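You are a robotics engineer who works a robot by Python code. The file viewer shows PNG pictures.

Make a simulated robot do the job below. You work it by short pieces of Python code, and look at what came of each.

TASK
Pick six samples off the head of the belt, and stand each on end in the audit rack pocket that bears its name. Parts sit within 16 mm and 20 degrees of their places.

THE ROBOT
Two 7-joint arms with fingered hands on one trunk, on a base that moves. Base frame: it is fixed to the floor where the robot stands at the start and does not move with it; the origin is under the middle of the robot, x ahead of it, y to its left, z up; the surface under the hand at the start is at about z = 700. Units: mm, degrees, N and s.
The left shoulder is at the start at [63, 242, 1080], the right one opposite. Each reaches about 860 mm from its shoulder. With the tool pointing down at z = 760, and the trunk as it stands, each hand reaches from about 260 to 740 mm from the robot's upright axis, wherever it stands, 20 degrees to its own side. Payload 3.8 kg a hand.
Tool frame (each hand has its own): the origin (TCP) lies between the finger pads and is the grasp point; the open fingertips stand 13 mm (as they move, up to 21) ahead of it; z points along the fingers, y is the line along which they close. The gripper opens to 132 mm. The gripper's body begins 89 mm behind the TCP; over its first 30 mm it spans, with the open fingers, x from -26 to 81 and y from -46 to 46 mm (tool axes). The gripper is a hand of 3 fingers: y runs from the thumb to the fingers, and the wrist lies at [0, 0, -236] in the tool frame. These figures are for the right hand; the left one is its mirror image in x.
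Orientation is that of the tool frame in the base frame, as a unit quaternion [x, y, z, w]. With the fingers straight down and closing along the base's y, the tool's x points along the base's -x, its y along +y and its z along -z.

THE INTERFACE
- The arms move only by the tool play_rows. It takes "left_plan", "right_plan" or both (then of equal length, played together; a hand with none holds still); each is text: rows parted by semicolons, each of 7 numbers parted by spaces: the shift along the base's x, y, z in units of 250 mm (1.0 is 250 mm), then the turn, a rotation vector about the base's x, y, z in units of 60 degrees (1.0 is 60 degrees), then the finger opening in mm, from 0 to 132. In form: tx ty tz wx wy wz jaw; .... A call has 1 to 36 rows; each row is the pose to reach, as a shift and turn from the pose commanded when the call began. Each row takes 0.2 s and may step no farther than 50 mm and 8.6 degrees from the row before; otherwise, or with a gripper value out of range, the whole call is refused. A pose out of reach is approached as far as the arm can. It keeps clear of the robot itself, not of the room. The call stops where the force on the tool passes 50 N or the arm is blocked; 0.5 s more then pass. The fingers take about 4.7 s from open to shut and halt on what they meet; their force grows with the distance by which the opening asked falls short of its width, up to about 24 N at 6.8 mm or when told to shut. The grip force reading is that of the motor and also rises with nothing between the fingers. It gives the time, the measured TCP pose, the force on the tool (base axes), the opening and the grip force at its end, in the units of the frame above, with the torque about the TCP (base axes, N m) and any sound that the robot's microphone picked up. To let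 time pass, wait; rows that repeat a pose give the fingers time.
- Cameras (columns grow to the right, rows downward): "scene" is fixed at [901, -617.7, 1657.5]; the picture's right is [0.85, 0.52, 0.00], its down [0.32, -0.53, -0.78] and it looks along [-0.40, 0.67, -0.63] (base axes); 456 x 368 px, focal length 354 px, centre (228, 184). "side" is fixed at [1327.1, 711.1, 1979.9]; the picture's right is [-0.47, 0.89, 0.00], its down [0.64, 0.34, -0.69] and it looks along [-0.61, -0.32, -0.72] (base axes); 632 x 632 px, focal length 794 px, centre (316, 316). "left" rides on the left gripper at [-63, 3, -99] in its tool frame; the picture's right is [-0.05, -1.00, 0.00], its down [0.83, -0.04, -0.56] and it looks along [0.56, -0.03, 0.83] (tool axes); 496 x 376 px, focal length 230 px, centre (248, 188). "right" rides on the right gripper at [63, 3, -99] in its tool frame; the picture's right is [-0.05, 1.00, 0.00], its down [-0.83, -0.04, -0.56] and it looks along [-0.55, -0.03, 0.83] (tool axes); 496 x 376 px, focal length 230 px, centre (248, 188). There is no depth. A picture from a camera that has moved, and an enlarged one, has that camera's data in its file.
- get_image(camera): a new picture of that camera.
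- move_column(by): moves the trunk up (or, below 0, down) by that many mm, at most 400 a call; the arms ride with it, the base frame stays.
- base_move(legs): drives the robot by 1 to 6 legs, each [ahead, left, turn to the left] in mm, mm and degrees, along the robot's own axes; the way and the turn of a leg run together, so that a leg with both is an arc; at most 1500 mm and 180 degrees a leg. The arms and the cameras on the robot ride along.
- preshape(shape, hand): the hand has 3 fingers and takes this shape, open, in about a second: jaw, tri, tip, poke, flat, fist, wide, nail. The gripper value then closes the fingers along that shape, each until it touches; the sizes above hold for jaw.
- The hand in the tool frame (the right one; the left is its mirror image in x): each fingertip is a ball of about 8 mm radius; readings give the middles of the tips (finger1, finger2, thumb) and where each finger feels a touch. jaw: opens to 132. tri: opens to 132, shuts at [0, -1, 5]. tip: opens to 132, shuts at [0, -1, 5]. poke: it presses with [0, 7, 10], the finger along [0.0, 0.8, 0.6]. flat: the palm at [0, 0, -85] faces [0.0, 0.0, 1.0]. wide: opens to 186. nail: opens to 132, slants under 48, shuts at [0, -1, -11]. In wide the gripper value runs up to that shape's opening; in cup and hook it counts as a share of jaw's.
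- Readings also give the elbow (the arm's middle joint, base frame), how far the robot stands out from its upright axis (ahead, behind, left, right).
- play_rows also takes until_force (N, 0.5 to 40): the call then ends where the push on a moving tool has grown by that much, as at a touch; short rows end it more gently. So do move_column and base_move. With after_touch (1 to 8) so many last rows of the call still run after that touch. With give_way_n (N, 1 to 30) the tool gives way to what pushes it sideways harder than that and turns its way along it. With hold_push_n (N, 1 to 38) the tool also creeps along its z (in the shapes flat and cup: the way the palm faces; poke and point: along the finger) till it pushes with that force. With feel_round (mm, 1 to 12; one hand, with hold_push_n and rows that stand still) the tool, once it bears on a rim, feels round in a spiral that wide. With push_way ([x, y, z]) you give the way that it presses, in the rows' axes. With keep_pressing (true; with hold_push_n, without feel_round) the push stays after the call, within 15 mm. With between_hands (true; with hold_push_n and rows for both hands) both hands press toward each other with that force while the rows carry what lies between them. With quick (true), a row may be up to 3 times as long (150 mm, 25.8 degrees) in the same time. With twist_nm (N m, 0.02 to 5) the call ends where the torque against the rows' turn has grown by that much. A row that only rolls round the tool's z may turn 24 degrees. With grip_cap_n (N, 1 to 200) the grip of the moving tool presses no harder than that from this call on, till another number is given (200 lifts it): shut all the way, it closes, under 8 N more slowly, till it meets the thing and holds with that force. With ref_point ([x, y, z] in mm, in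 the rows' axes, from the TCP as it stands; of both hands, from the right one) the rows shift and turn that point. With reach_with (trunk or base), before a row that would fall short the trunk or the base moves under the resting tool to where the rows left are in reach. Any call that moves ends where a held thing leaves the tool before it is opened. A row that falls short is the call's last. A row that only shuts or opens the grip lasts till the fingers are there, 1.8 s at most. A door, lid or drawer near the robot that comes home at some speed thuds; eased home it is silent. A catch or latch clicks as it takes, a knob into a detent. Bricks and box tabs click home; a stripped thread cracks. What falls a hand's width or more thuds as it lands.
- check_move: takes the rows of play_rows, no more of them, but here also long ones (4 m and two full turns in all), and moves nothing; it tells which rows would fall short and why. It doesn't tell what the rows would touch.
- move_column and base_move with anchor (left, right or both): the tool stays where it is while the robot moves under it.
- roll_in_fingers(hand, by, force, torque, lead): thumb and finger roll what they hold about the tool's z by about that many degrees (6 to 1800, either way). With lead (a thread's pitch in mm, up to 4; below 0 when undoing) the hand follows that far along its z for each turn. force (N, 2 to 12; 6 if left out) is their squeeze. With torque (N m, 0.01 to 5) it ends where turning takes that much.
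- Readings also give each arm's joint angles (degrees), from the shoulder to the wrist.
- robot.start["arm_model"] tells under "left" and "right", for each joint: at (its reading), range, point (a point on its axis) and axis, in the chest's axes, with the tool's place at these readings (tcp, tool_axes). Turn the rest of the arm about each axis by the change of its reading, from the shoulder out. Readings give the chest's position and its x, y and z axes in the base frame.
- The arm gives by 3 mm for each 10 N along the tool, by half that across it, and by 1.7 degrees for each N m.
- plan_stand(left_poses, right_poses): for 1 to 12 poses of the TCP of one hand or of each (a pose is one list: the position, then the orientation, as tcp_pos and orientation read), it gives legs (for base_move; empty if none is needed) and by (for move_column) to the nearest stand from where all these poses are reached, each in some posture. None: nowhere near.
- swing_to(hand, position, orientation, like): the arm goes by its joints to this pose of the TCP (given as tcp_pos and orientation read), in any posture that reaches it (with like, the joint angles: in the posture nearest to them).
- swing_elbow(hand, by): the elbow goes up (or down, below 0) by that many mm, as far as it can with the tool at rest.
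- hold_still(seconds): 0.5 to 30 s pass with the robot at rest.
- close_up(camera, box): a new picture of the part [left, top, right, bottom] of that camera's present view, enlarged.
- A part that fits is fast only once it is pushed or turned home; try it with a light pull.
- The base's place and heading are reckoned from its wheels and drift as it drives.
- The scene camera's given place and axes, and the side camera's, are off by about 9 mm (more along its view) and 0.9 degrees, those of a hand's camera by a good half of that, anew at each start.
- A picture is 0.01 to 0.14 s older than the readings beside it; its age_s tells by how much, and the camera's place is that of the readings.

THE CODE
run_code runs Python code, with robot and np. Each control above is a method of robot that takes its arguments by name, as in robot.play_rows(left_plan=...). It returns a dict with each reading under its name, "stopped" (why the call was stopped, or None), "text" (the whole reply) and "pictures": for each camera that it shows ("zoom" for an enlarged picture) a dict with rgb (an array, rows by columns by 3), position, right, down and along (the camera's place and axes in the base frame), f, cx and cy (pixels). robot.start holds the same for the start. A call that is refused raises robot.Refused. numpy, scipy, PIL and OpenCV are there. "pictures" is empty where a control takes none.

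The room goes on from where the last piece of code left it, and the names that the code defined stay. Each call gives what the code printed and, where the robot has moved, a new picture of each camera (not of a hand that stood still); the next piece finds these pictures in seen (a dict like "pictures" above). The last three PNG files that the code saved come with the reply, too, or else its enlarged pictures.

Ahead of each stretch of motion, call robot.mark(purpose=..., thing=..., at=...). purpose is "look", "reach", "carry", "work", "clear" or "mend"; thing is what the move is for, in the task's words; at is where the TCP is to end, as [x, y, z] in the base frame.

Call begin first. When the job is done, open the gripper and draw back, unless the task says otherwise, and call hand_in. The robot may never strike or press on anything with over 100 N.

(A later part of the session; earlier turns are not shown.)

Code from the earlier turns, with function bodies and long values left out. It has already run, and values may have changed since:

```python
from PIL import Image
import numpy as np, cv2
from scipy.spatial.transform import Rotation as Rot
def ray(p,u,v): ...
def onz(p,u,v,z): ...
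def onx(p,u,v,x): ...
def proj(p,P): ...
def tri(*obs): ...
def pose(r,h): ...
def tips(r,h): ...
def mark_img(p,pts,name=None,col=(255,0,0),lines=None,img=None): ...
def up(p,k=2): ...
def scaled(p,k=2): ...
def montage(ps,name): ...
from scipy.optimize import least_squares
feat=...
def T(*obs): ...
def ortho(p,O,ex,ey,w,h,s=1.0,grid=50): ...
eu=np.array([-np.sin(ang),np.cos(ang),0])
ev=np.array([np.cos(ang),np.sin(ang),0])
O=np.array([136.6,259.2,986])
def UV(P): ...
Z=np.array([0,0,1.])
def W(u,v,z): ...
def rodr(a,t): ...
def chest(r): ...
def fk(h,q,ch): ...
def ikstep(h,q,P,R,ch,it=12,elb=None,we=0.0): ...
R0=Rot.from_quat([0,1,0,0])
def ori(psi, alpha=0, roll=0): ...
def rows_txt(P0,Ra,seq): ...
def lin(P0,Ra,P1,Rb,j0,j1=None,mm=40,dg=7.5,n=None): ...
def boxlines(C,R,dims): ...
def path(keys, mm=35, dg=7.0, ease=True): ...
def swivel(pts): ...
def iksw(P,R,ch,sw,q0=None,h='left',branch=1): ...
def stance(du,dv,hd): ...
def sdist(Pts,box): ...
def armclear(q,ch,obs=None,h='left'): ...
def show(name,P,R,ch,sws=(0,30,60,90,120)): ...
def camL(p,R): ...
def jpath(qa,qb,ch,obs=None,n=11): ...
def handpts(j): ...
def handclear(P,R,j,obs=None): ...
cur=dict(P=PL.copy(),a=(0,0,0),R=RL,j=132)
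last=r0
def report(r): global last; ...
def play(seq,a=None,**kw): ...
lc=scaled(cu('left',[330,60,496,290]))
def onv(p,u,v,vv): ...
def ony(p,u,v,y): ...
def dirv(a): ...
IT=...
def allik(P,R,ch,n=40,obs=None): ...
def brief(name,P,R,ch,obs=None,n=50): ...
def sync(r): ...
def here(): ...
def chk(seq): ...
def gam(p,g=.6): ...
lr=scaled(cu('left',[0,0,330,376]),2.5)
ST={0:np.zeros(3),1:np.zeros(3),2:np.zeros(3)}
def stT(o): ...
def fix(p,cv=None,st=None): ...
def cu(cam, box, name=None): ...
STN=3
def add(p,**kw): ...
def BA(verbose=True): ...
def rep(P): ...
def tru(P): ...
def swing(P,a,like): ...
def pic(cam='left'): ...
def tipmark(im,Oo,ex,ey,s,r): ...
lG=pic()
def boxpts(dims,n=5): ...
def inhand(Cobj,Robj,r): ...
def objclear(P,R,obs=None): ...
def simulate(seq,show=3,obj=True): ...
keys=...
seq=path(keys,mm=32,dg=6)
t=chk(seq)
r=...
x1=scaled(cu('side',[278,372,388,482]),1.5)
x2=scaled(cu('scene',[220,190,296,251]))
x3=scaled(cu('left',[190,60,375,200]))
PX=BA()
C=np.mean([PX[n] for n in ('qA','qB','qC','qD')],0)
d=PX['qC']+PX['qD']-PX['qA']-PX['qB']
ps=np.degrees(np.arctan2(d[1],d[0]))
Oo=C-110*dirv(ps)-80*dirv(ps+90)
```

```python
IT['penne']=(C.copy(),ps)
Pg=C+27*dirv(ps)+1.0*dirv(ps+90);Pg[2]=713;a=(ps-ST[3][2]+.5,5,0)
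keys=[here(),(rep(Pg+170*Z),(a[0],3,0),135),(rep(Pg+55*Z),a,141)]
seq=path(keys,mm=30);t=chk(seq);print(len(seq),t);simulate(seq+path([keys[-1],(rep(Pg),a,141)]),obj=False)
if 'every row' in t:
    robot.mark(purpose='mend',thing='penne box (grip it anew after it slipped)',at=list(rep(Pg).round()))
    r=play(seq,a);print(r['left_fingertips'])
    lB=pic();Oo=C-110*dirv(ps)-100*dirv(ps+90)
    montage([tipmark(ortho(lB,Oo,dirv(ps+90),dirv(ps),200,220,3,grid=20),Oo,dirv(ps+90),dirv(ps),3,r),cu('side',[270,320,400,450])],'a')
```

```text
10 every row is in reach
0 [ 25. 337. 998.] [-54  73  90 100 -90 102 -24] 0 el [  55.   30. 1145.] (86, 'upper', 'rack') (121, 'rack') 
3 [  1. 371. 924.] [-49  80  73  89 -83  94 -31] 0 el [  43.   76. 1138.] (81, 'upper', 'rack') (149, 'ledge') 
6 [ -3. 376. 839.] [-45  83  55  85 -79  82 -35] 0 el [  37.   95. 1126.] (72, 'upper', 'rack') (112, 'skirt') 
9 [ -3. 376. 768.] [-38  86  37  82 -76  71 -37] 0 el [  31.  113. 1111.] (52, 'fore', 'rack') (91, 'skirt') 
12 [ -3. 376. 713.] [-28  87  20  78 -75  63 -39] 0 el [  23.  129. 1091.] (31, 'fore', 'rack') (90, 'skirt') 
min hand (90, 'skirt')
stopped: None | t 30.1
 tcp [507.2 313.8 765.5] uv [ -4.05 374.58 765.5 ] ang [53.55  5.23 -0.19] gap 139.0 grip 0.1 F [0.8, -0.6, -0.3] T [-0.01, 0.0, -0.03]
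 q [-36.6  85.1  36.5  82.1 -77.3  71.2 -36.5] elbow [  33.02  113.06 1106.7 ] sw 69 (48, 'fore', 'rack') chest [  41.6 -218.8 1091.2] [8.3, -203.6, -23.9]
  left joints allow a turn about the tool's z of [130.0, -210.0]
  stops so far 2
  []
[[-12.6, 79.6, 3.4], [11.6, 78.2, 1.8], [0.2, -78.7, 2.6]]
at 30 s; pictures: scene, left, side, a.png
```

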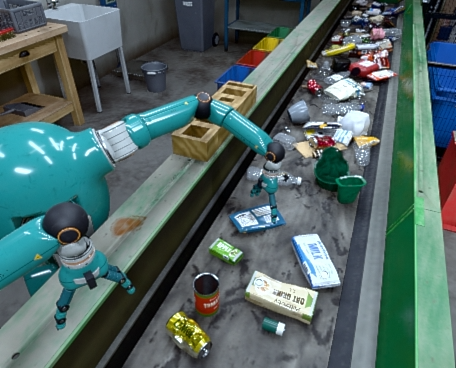

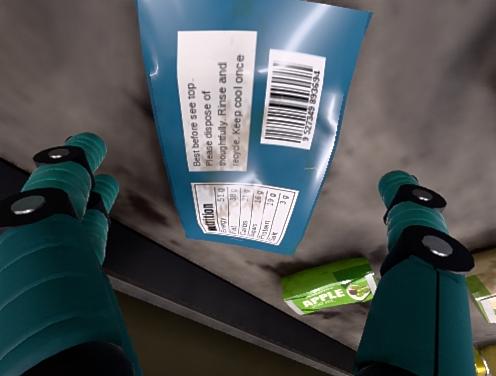

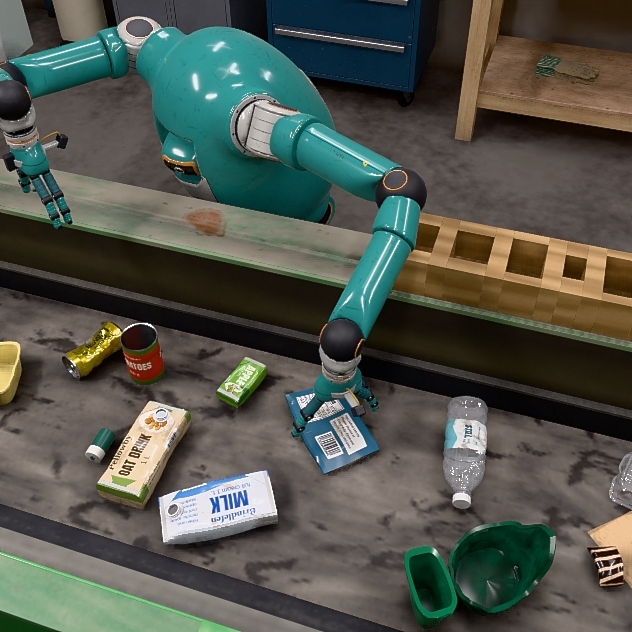

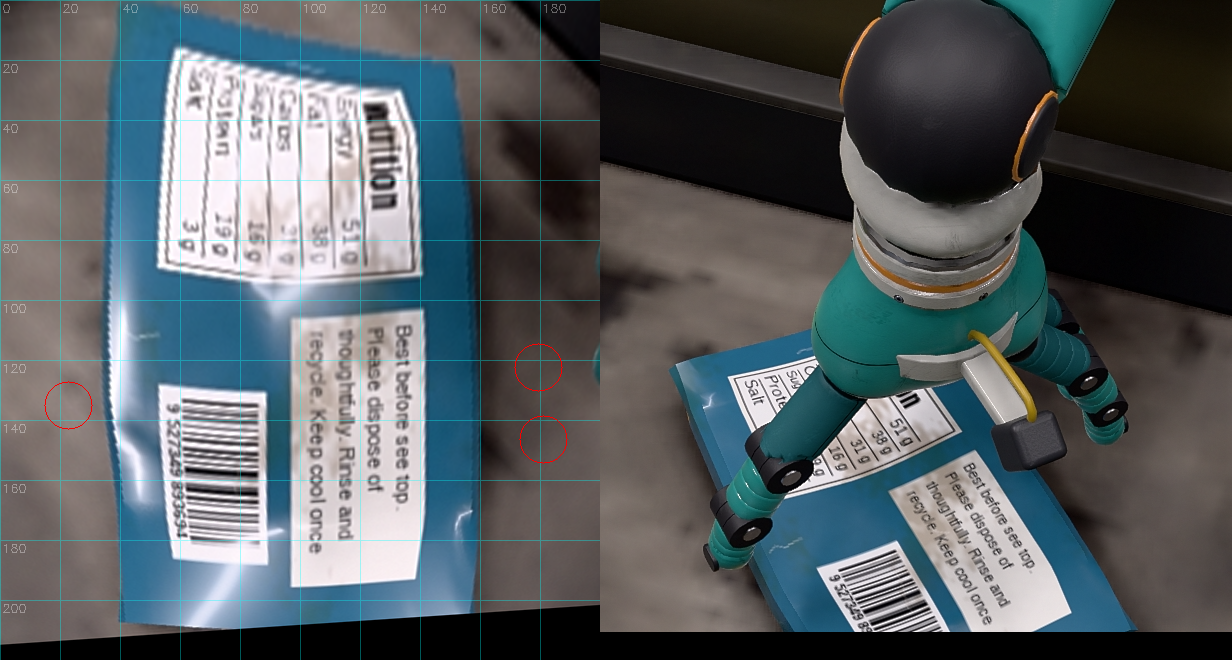

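```python
Pg=C+28*dirv(ps)-0.5*dirv(ps+90)
def atz(P,z): return np.array([P[0],P[1],z])
Pr=rep(Pg)
seq=[(atz(Pr,z),cur['R'],139) for z in (756,744,733,725,720,717,715,713,711,709,707)]
r=play(seq,until_force=2.5);print(tru(tips(r,'left')))
```

```text
stopped: stopped in row 11 (left hand): the force on the tool changed by as much as was asked; the commanded pose now lies on the row's line, as far along as the tool got | t 33.7
 tcp [512.4 315.6 711.1] uv [ -3.08 380.   711.1 ] ang [53.54  4.92 -0.08] gap 136.7 grip 0.1 F [-0.2, -0.5, 1.4] T [0.06, 0.09, -0.02]
 q [-24.9  85.7  19.2  77.7 -77.1  64.9 -38.2] elbow [  27.17  131.47 1081.5 ] sw 65 (25, 'fore', 'rack') chest [  41.4 -218.9 1091.2] [8.3, -203.6, -23.9]
  left_touch [[-12.2, 78.1, 9.9], None, None]
  left joints allow a turn about the tool's z of [130.0, -230.0]
  stops so far 2
  stopped in row 11 (left hand) the force on the tool changed by as much as was asked; the commanded pose now lies on the row's line, as far along as the tool got
  []
[[459.71 367.92 706.98]
 [446.16 349.98 707.  ]
 [577.67 265.59 708.64]]
at 34 s; pictures: scene, left, side
```

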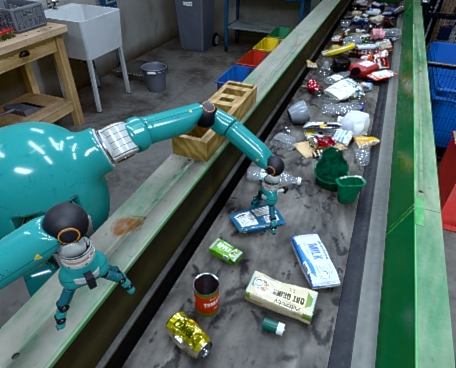

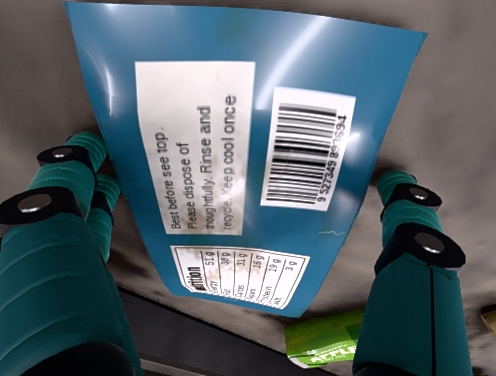

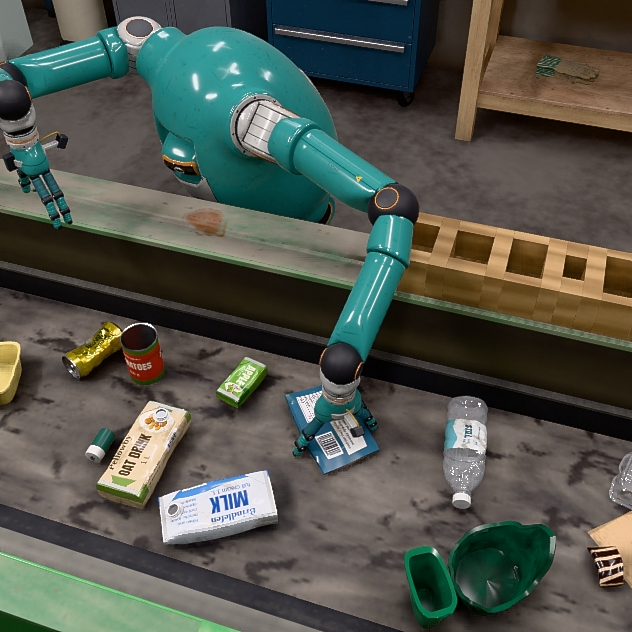

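```python
cur['P']=atz(Pr,711.0)
r=play([(atz(Pr,712.5),cur['R'],124),(atz(Pr,713.3),cur['R'],110),(atz(Pr,713.3),cur['R'],108),(atz(Pr,713.3),cur['R'],108)],grip_cap_n=9)
print(r['left_fingertips'],tru(tips(r,'left')));lG=pic();rG=r;g1=cu('scene',[222,185,298,246])
if all(t is not None for t in r.get('left_touch',[None])):
    robot.mark(purpose='carry',thing='penne box',at=list(rep(W(521,68,1036)).round()))
    r=play([(atz(Pr,713.3+z),cur['R'],108) for z in (3,8,16,25,36,46,52)])
    print(r['left_fingertips']);lH=pic()
    montage([up(lG),up(lH)],'a');montage([scaled(g1),scaled(cu('scene',[222,175,298,236]))],'b')
```

```text
stopped: None | t 35.3
 tcp [511.  315.8 713.6] uv [ -2.67 378.64 713.6 ] ang [53.64  4.92  0.18] gap 117.6 grip 9.0 F [-0.3, 1.0, 2.5] T [0.19, 0.15, 0.01]
 q [-25.9  85.8  20.1  78.  -77.1  65.2 -38. ] elbow [  22.62  129.53 1085.7 ] sw 65 (26, 'fore', 'rack') chest [  41.3 -218.9 1091.2] [8.3, -203.6, -23.9]
  left_mean force [-1.45, 0.54, 2.9]
  left_touch [[-13.6, 67.1, 7.8], [10.7, 60.4, 2.5], [0.0, -61.6, 0.0]]
  right_mean force [-0.09, 0.32, 0.45]
  left joints allow a turn about the tool's z of [130.0, -220.0]
  stops so far 2
  []
[[-11.6, 66.8, 5.2], [12.2, 66.6, 5.6], [-0.3, -68.8, 5.0]] [[466.12 361.6  707.63]
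 [452.18 342.38 709.27]
 [568.54 272.02 708.38]]
stopped: None | t 37.2
 tcp [511.7 316.4 764.4] uv [ -2.18 379.43 764.4 ] ang [53.65  4.97 -0.18] gap 116.7 grip 9.0 F [-0.2, 0.5, -0.7] T [-0.02, -0.01, -0.03]
 q [-36.   85.6  35.5  81.  -76.8  70.9 -37.1] elbow [  30.61  113.59 1104.8 ] sw 69 (48, 'fore', 'rack') chest [  41.6 -218.8 1091.2] [8.3, -203.6, -23.9]
  left_touch [[-11.6, 60.2, 3.1], [10.7, 59.8, 3.8], [0.2, -62.7, -0.5]]
  left joints allow a turn about the tool's z of [130.0, -210.0]
  stops so far 2
  []
[[-11.5, 66.0, 4.8], [12.5, 64.9, 5.1], [-0.1, -69.3, 3.9]]
at 37 s; pictures: scene, left, side, a.png, b.png
```

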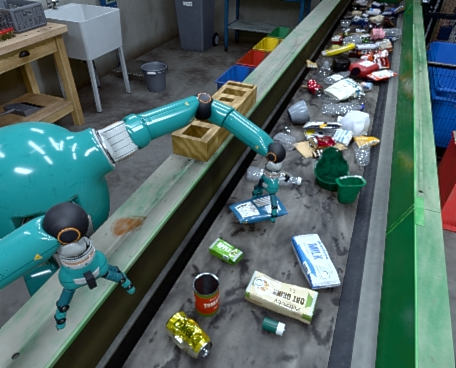

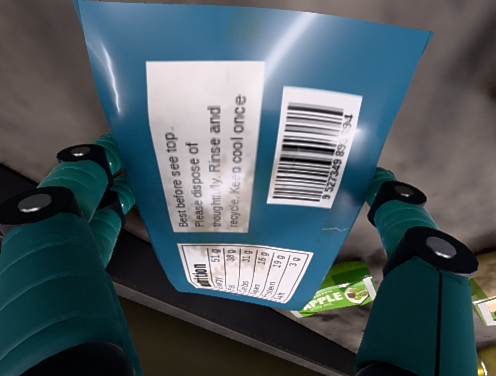

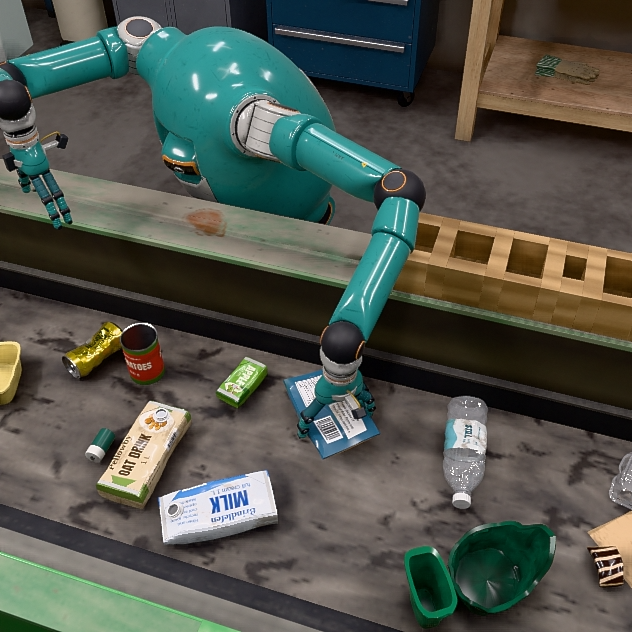

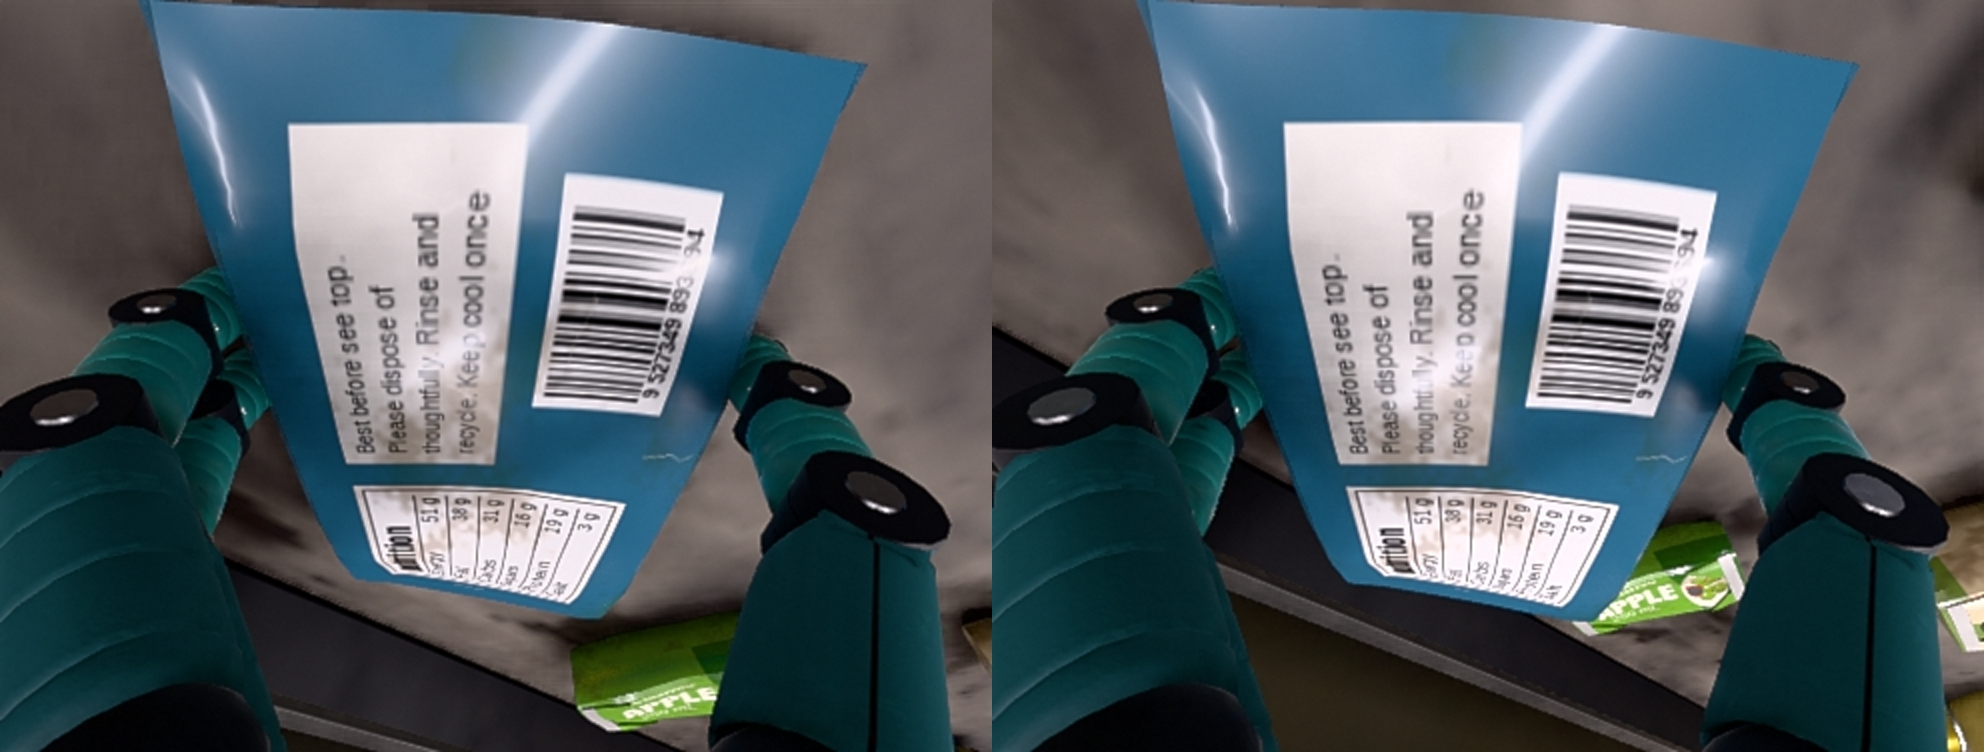

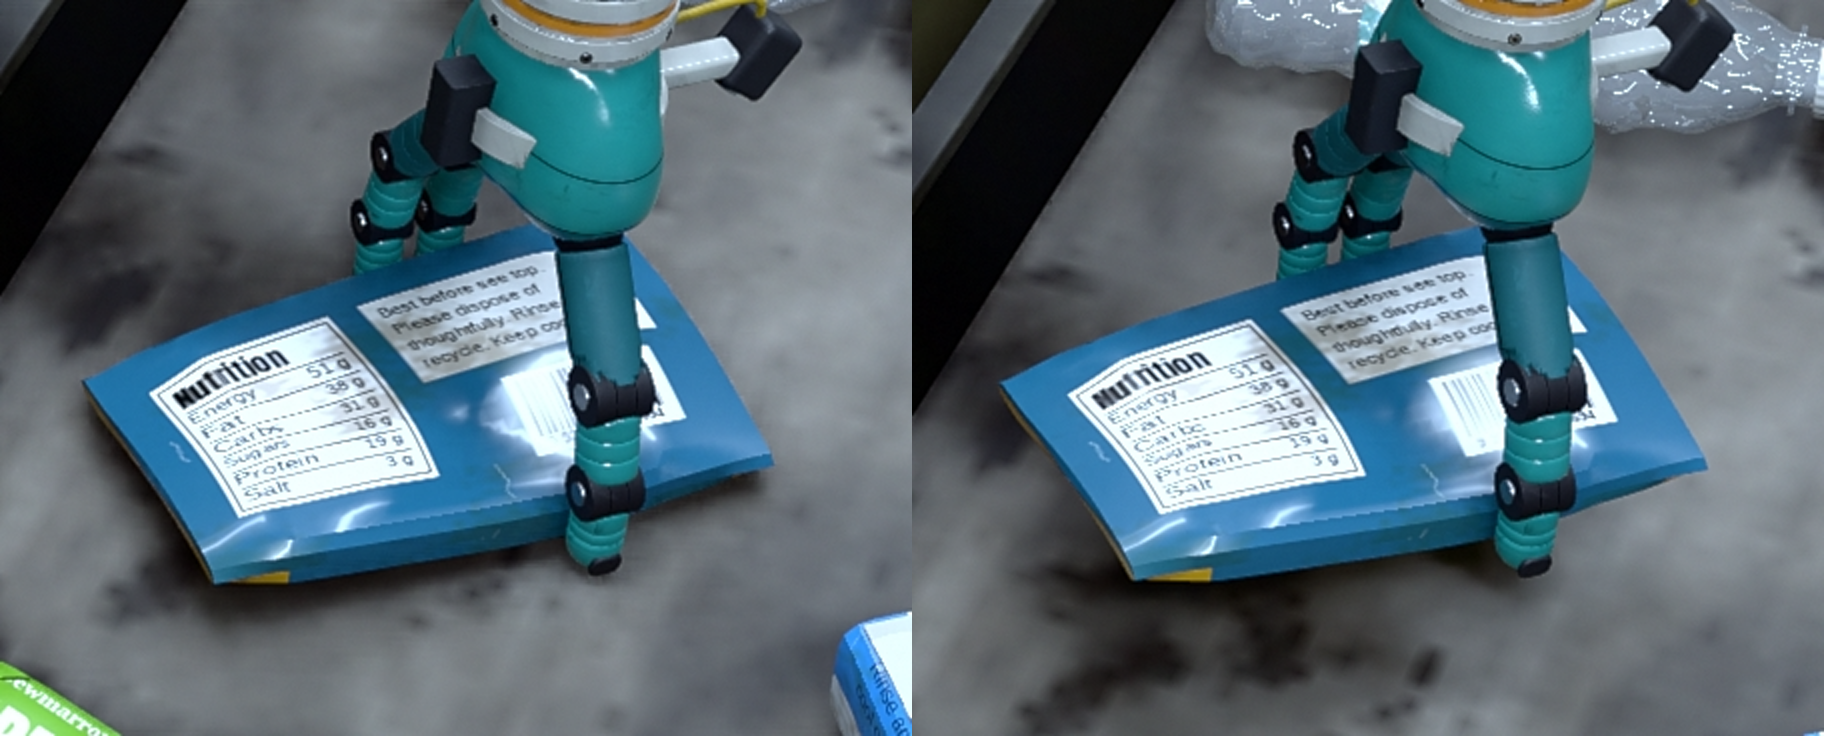

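```python
def frame(x,y):
    x=x/np.linalg.norm(x);z=np.cross(x,y);z/=np.linalg.norm(z);return Rot.from_matrix(np.array([x,np.cross(z,x),z]).T)
Ro=frame(PX['qC']+PX['qD']-PX['qA']-PX['qB'],PX['qB']+PX['qD']-PX['qA']-PX['qC'])
MOD={n:Ro.inv().apply(PX[n]-C) for n in ('qA','qB','qC','qD','n1','n2','n3','n4','n5','n6')}
def pnp(C0,R0_,*views):
    vs=[(fix(p),o) for p,o in views]
    def res(x):
        R=Rot.from_rotvec(x[3:]/100)*R0_;out=[]
        for q,o in vs:
            for n,uv in o.items():
                P=C0+x[:3]+R.apply(MOD[n]);out.extend((proj(q,P)-uv)*((P-q['position'])@q['along'])/q['f'])
        return np.array(out)
    s=least_squares(res,np.zeros(6),loss='soft_l1');print('pnp rms',np.sqrt(np.mean(s.fun**2)).round(2))
    return C0+s.x[:3],Rot.from_rotvec(s.x[3:]/100)*R0_
g2=scaled(cu('scene',[222,175,298,236]));lH2=scaled(lH)
oh=dict(qC=(868,65),qA=(602,622),qB=(355,582),n2=(354,487),n3=(629,505),n4=(292,122),n5=(725,191),n6=(534,407),n1=(573,606))
os_=dict(qA=(220,579),qB=(88,384),qC=(795,470),n1=(247,515),n2=(341,319),n3=(454,475),n6=(515,379))
for vs in (((lH2,oh),),((lH2,oh),(g2,os_))):
    Cn,Rn=pnp(C+52*Z,Ro,*vs);c_,R_=inhand(Cn,Rn,r);print(Cn,Rn.as_euler('ZYX',degrees=True),c_)
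held=dict(c=c_,R=R_,dims=np.array([190,124,25]))
Rup=frame(Z,-ev)   # object standing: top up, its lying top face toward -u
print(Rup.apply(Z))
def angs(R,near=99):
    e=(R*R0.inv()).as_euler('ZXY',degrees=True)[[0,2,1]];e[0]+=360*np.round((near-e[0])/360);return tuple(e)
def place_pose(u,v,zbot,Rt=None):
    Rt=Rup if Rt is None else Rt
    R=Rt*held['R'].inv();Cc=W(u,v,zbot)+Rt.apply([held['dims'][0]/2,0,0])
    return rep(Cc-R.apply(held['c'])),angs(Rot.from_euler('z',-ST[STN][2],degrees=True)*R)
Ph,ah=place_pose(526,73,1005);print(UV(Ph),ah)
keys=[here(),(cur['P']+70*Z,cur['a'],108),(W(110,320,1080),(74,-35,0),108),(W(360,145,1150),(93,-75,ah[2]*.8),108),(Ph,ah,108)]
seq=path(keys,mm=26,dg=5);t=chk(seq);print(len(seq),t);simulate(seq)
```

```text
pnp rms 1.1
[500.81 290.32 765.23] [52.9   2.25 -1.91] [26.51 -3.22  1.48]
pnp rms 1.51
[499.2  289.68 765.42] [52.69  1.6  -2.62] [27.98 -2.3   1.41]
[ 0.16 -0.99 -0.  ]
[ 528.88   67.8  1127.98] (np.float64(101.48391872647215), np.float64(-86.63549526530382), np.float64(-0.886280469243561))
35 every row is in reach
0 [ -3. 378. 778.] [-38  85  39  82 -77  73 -37] 0 el [  32.  111. 1111.] (54, 'fore', 'rack') (106, 'skirt') (40, 'skirt')
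3 [ -2. 378. 855.] [-45  83  58  84 -78  85 -35] 0 el [  37.   96. 1128.] (74, 'upper', 'rack') (130, 'skirt') (79, 'skirt')
6 [ 15. 370. 929.] [-50  79  75  90 -85  93 -29] 0 el [  46.   68. 1139.] (82, 'upper', 'rack') (153, 'rack') (92, 'ledge')
9 [ 45. 355. 998.] [-55  74  89  97 -93  99 -22] 0 el [  52.   37. 1151.] (91, 'upper', 'rack') (135, 'rack') (90, 'rack')
12 [  83.  335. 1055.] [ -59   70   98  103 -103  102  -17] 0 el [  55.   10. 1163.] (100, 'upper', 'rack') (132, 'rack') (83, 'rack')
15 [ 133.  305. 1094.] [ -63   64  102  108 -113  102  -15] 0 el [  56.  -26. 1170.] (107, 'upper', 'rack') (128, 'rack') (73, 'rack')
18 [ 192.  263. 1119.] [ -65   56  101  111 -124   98  -16] 0 el [  54.  -73. 1168.] (114, 'upper', 'rack') (123, 'rack') (48, 'rack')
21 [ 251.  218. 1137.] [ -65   48   98  111 -134   91  -17] 0 el [  48. -114. 1159.] (122, 'upper', 'rack') (127, 'rack') (33, 'rack')
24 [ 313.  174. 1147.] [ -64   42   94  108 -145   83  -18] 0 el [  41. -143. 1145.] (126, 'upper', 'rack') (137, 'rack') (38, 'rack')
27 [ 379.  135. 1150.] [ -62   40   90   99 -155   73  -19] 0 el [  39. -153. 1129.] (122, 'upper', 'rack') (132, 'rack') (39, 'rack')
30 [ 448.  101. 1144.] [ -58   41   86   85 -164   62  -18] 0 el [  45. -143. 1112.] (106, 'fore', 'rack') (115, 'rack') (33, 'rack')
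33 [ 517.   72. 1131.] [ -66   49   71   65 -164   47   -1] 2 el [  51. -109. 1152.] (109, 'wrist', 'rack') (94, 'rack') (21, 'rack')
34 [ 529.   68. 1128.] [ -66   51   69   60 -164   44    1] 2 el [  53.  -99. 1153.] (105, 'fore', 'rack') (91, 'rack') (18, 'rack')
min obj (18, 'rack')
min hand (91, 'rack')
at 37 s; pictures: scene, side, 249_zoom.png
```

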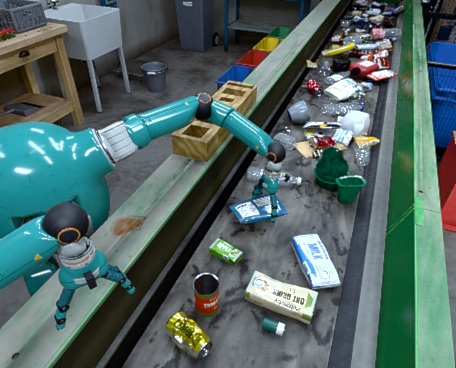

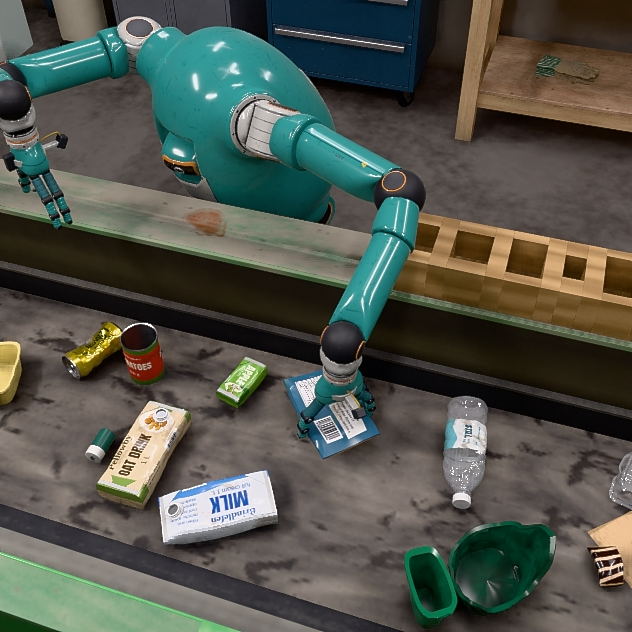

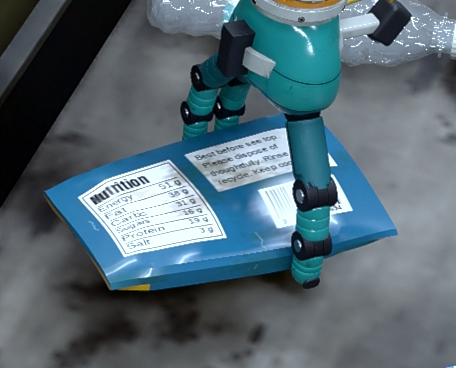

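```python
r=play(seq,ah)
lH3=scaled(pic());cH=scaled(cu('scene',[185,35,285,116]))
def pocket(u0,u1,hw,z=986): 
    P=[W(u0,73-hw,z),W(u1,73-hw,z),W(u1,73+hw,z),W(u0,73+hw,z)];return [(P[i],P[(i+1)%4]) for i in range(4)]
POC={'tin':(17.3,97.8,40.5),'can':(132,203.5,41),'oat':(237.3,303.5,49.5),'apple':(337.8,376.8,31.5),'milk':(411,476.3,51.5),'penne':(510.3,542.8,66)}
allp=sum([pocket(*v) for v in POC.values()],[])
montage([mark_img(fix(lH3),[],lines=allp)],'a');montage([mark_img(fix(cH),[],lines=allp)],'b')
```

```text
stopped: None | t 44.8
 tcp [ 121.4  794.5 1127.3] uv [ 531.09   68.73 1127.3 ] ang [101.68 -86.41  -0.73] gap 117.6 grip 9.0 F [-0.2, 0.5, -0.4] T [-0.01, -0.02, 0.01]
 q [ -66.5   51.2   67.4   59.8 -164.2   43.8    2.6] elbow [  53.54 -100.87 1155.8 ] sw 75 (103, 'fore', 'rack') chest [  41.6 -218.8 1091.3] [8.3, -203.6, -23.9]
  left_touch [[-11.6, 60.6, 2.2], [11.1, 58.7, 4.0], [0.3, -62.4, -0.3]]
  left joints allow a turn about the tool's z of [170.0, -170.0]
  stops so far 2
  []
at 45 s; pictures: scene, left, side, a.png, b.png
```

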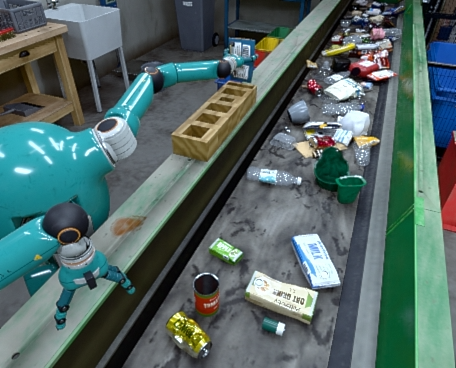

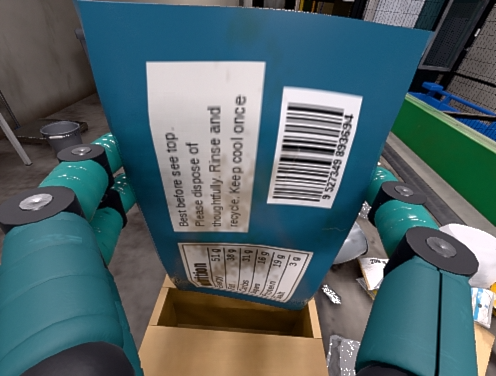

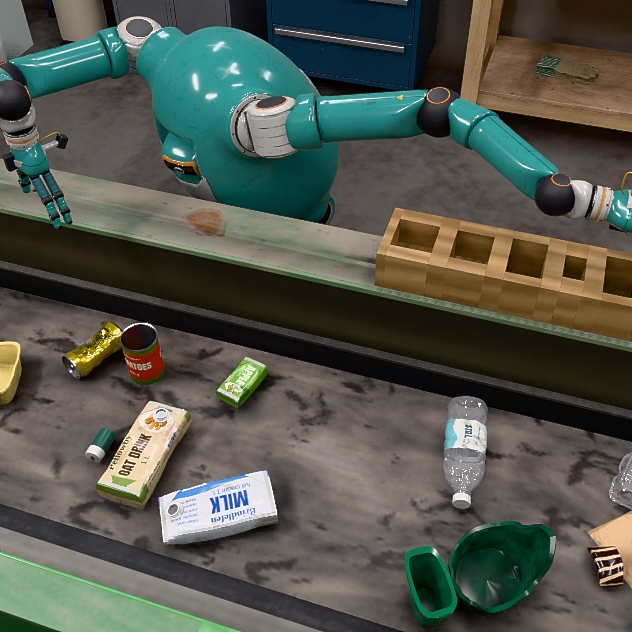

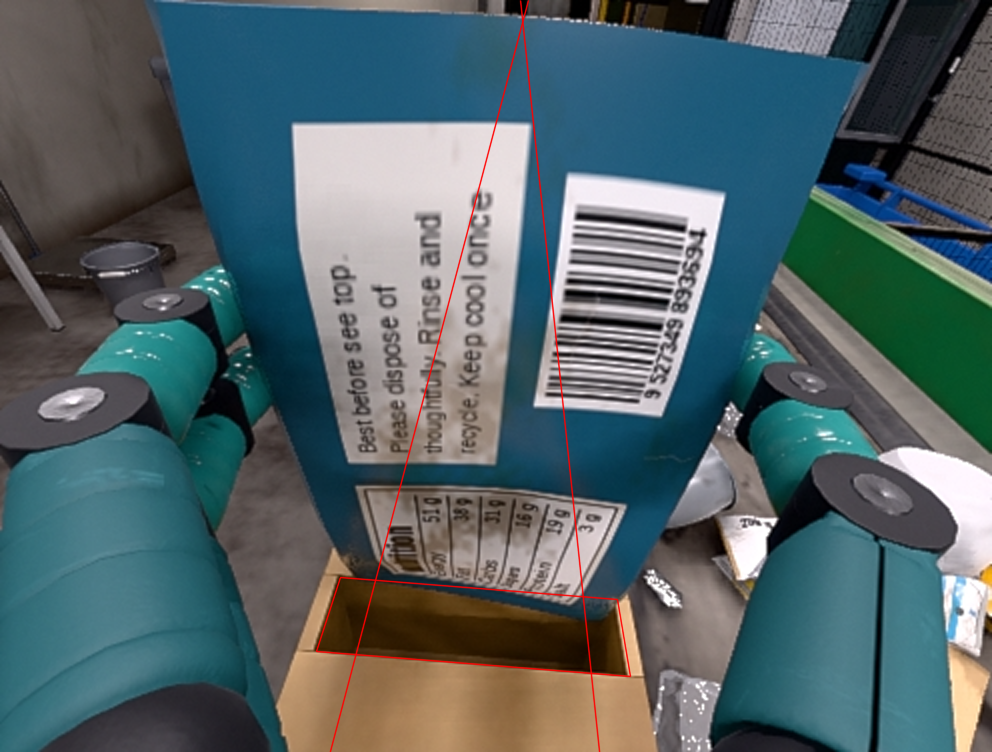

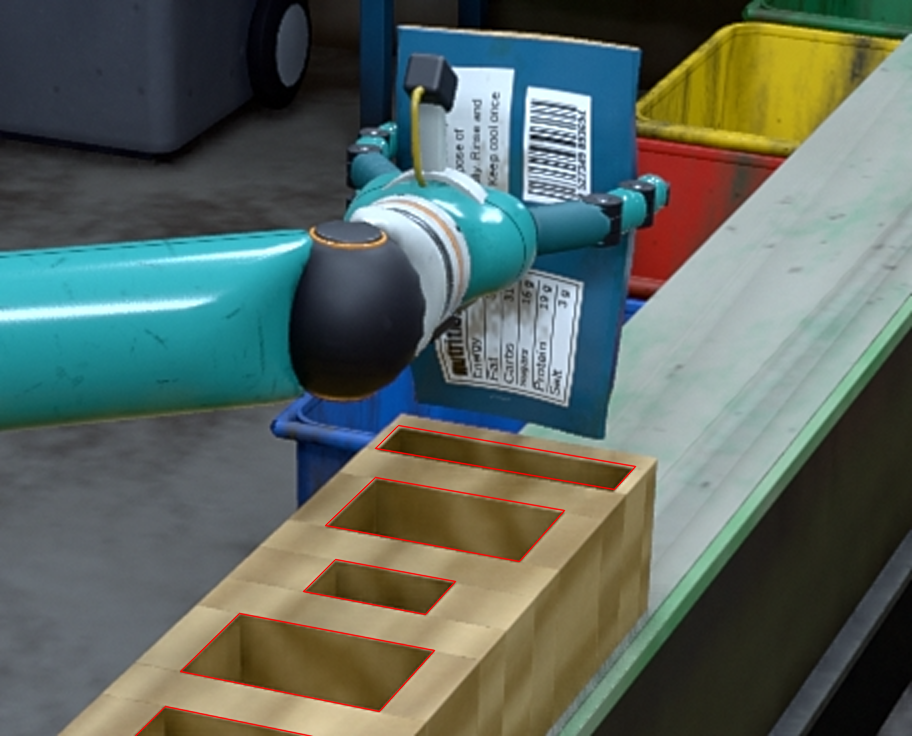

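```python
oh=dict(qC=(868,64),qA=(602,621),qB=(357,581),n2=(356,486),n3=(629,504),n4=(293,123),n5=(726,191),n6=(534,406))
os_=dict(qA=(604,437),qB=(415,400),qC=(642,48),qD=(397,28),n1=(567,407),n3=(584,281),n5=(592,93))
for vs in (((lH3,oh),),((lH3,oh),(cH,os_))):
    Cn,Rn=pnp(W(526,73,1100),Rup,*vs);print(UV(Cn),np.degrees((Rn*Rup.inv()).as_rotvec()),[UV(Cn+Rn.apply(MOD[n])).round(1) for n in ('qA','qB','qC','qD')])
print([UV(onz(fix(lH3),*x,986)) for x in ((315,650),(626,675),(337,577))])
seq=[(cur['P']-z*Z,cur['R'],108) for z in np.linspace(8,96,12)];print(chk(seq));simulate(seq,obj=False)
```

```text
pnp rms 1.21
[ 528.34   72.91 1102.87] [-0.99 -0.45  0.47] [array([ 522.2,  128.1, 1008.4]), array([ 531.1,   18.7, 1007.9]), array([ 535.5,  133.4, 1197.4]), array([ 524.7,   11.4, 1197.8])]
pnp rms 1.26
[ 528.55   73.07 1101.64] [-0.6  -0.74 -0.2 ] [array([ 522.3,  128.7, 1007.5]), array([ 532.5,   19.5, 1006.3]), array([ 534.4,  133.1, 1196.6]), array([ 525. ,   10.9, 1196.1])]
[array([510.81,   6.48, 986.  ]), array([510.7 , 137.34, 986.  ]), array([542.65,   5.53, 986.  ])]
left hand would fall short: row 4, 5, 6, 7, 8, 9, 10, 11, 12 (row 4: joint 1, 5 at its end (1 is at the shoulder); short by 9.0 mm and 1.0 degrees; another posture of the arm reaches the last pose; with reach_with the robot looks for a place from which the rows are in reach)
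0 [ 529.   68. 1120.] [ -66   51   67   60 -164   44    3] 3 el [  53.  -98. 1153.] (98, 'wrist', 'rack') (83, 'rack') 
3 [ 529.   68. 1096.] [ -66   52   62   60 -164   44    7] 7 el [  54.  -93. 1151.] (76, 'wrist', 'rack') (59, 'rack') 
6 [ 529.   68. 1072.] [ -66   54   57   59 -164   44   13] 9 el [  56.  -86. 1150.] (53, 'wrist', 'rack') (35, 'rack') 
9 [ 529.   68. 1048.] [ -66   56   50   58 -164   43   20] 11 el [  58.  -74. 1150.] (29, 'wrist', 'rack') (11, 'rack') 
11 [ 529.   68. 1032.] [ -66   58   44   57 -164   43   26] 12 el [  59.  -62. 1149.] (12, 'wrist', 'rack') (-5, 'rack') 
min hand (-5, 'rack')
at 45 s; pictures: scene, side
```

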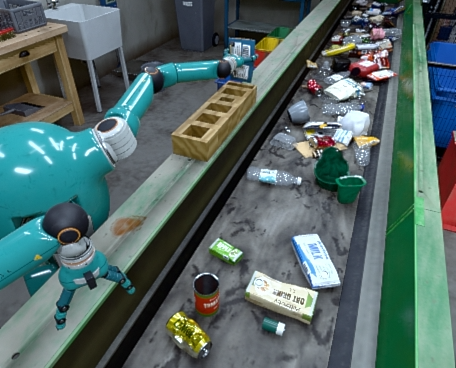

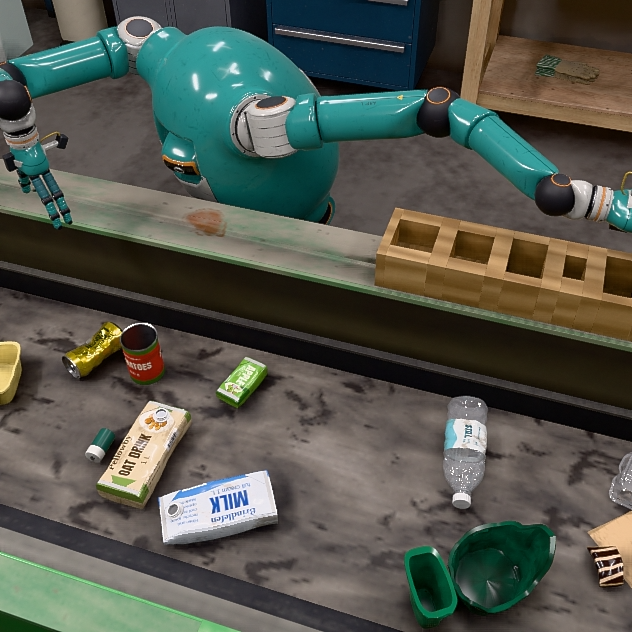

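```python
ch=chest(last);q=np.array(last['left_joint angles'])
Ph2=cur['P']-2*eu
def tilted(dz,th,piv=976):
    Rt=Rot.from_rotvec(-np.radians(th)*ev)   # top leans to +u, wrist goes up
    pv=rep(W(526.5,73,piv));P=Ph2-dz*Z
    return pv+Rt.apply(P-pv),Rt*ori(*ah)
for dz in (0,30,60,80,95):
    for th in range(0,10):
        P,R=tilted(dz,th);qq,e,pts=ikstep('left',q,P,R,ch,it=60)
        if e<1: print(dz,th,qq.round(),UV(pts[5]).round(),handclear(P,R,108));break
for tm in (4,5,6,7):
    seq=[(*tilted(dz,min(tm,1+dz*tm/80)),108) for dz in np.linspace(6,93,15)];print(tm,chk(seq))
```

```text
0 1 [ -66.   51.   69.   60. -163.   44.    0.] [ 294.   78. 1146.] (92, 'rack')
30 2 [ -65.   51.   64.   60. -164.   43.    5.] [ 296.   78. 1120.] (64, 'rack')
60 3 [ -66.   53.   57.   59. -164.   42.   13.] [ 297.   78. 1094.] (36, 'rack')
80 4 [ -65.   54.   54.   59. -164.   42.   15.] [ 298.   78. 1078.] (18, 'rack')
95 4 [ -66.   55.   49.   59. -164.   41.   21.] [ 297.   78. 1064.] (3, 'rack')
4 every row is in reach
5 every row is in reach
6 every row is in reach
7 every row is in reach
at 45 s; pictures: scene, side
```

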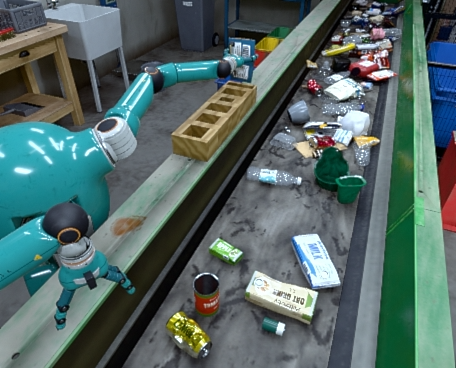

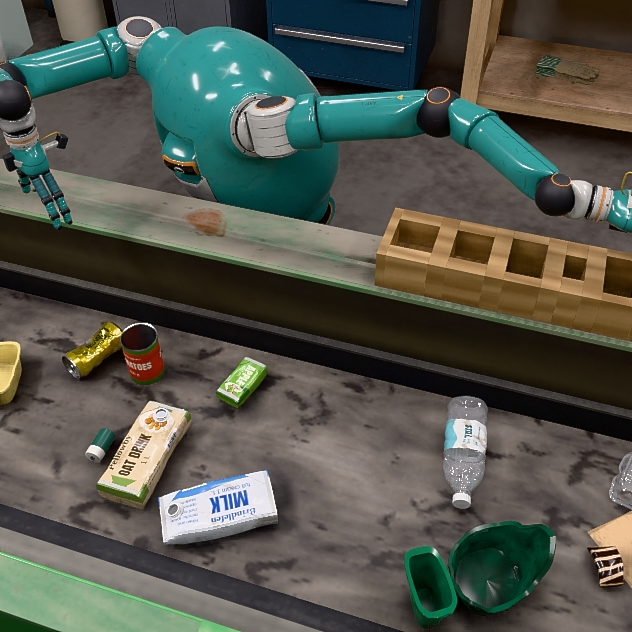

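```python
def onu(p,u,v,uu):
    o,d=ray(p,u,v);return o+d*(uu-(o-O)@eu)/(d@eu)
print('floors',UV(onv(fix(lr),150,218,23.5)),UV(onu(fix(lr),412,553,132)),UV(onu(fix(lr),517,712,17.3)),UV(onv(fix(lc),945,198,139)))
seq=[(*tilted(dz,min(4.5,1+dz*4.5/80),970),108) for dz in np.r_[np.linspace(5,85,17),88,91,94,96,98]];t=chk(seq);print(t)
if 'every row' in t:
    r=play(seq,until_force=2.5)
    montage([scaled(cu('scene',[185,45,285,126]))],'a')
```

```text
floors [305.56  23.5  904.35] [132.    37.33 924.47] [ 17.3   32.89 930.07] [542.3  139.   905.71]
every row is in reach
stopped: None | t 49.7
 tcp [ 121.6  795.7 1029.5] uv [ 532.24   69.11 1029.5 ] ang [101.62 -81.91  -0.73] gap 118.1 grip 8.9 F [-0.7, 0.4, 0.3] T [0.02, -0.03, 0.01]
 q [ -65.2   54.9   49.2   58.2 -163.5   41.    19.2] elbow [  56.4   -78.04 1146.  ] sw 59 (14, 'wrist', 'rack') chest [  42.8 -217.9 1090.7] [8.3, -203.6, -23.9]
  left_touch [[-11.5, 59.2, 3.4], [10.8, 60.0, 4.0], [-0.3, -62.0, -0.8]]
  left joints allow a turn about the tool's z of [190.0, -150.0]
  stops so far 2
  []
at 50 s; pictures: scene, left, side, a.png
```

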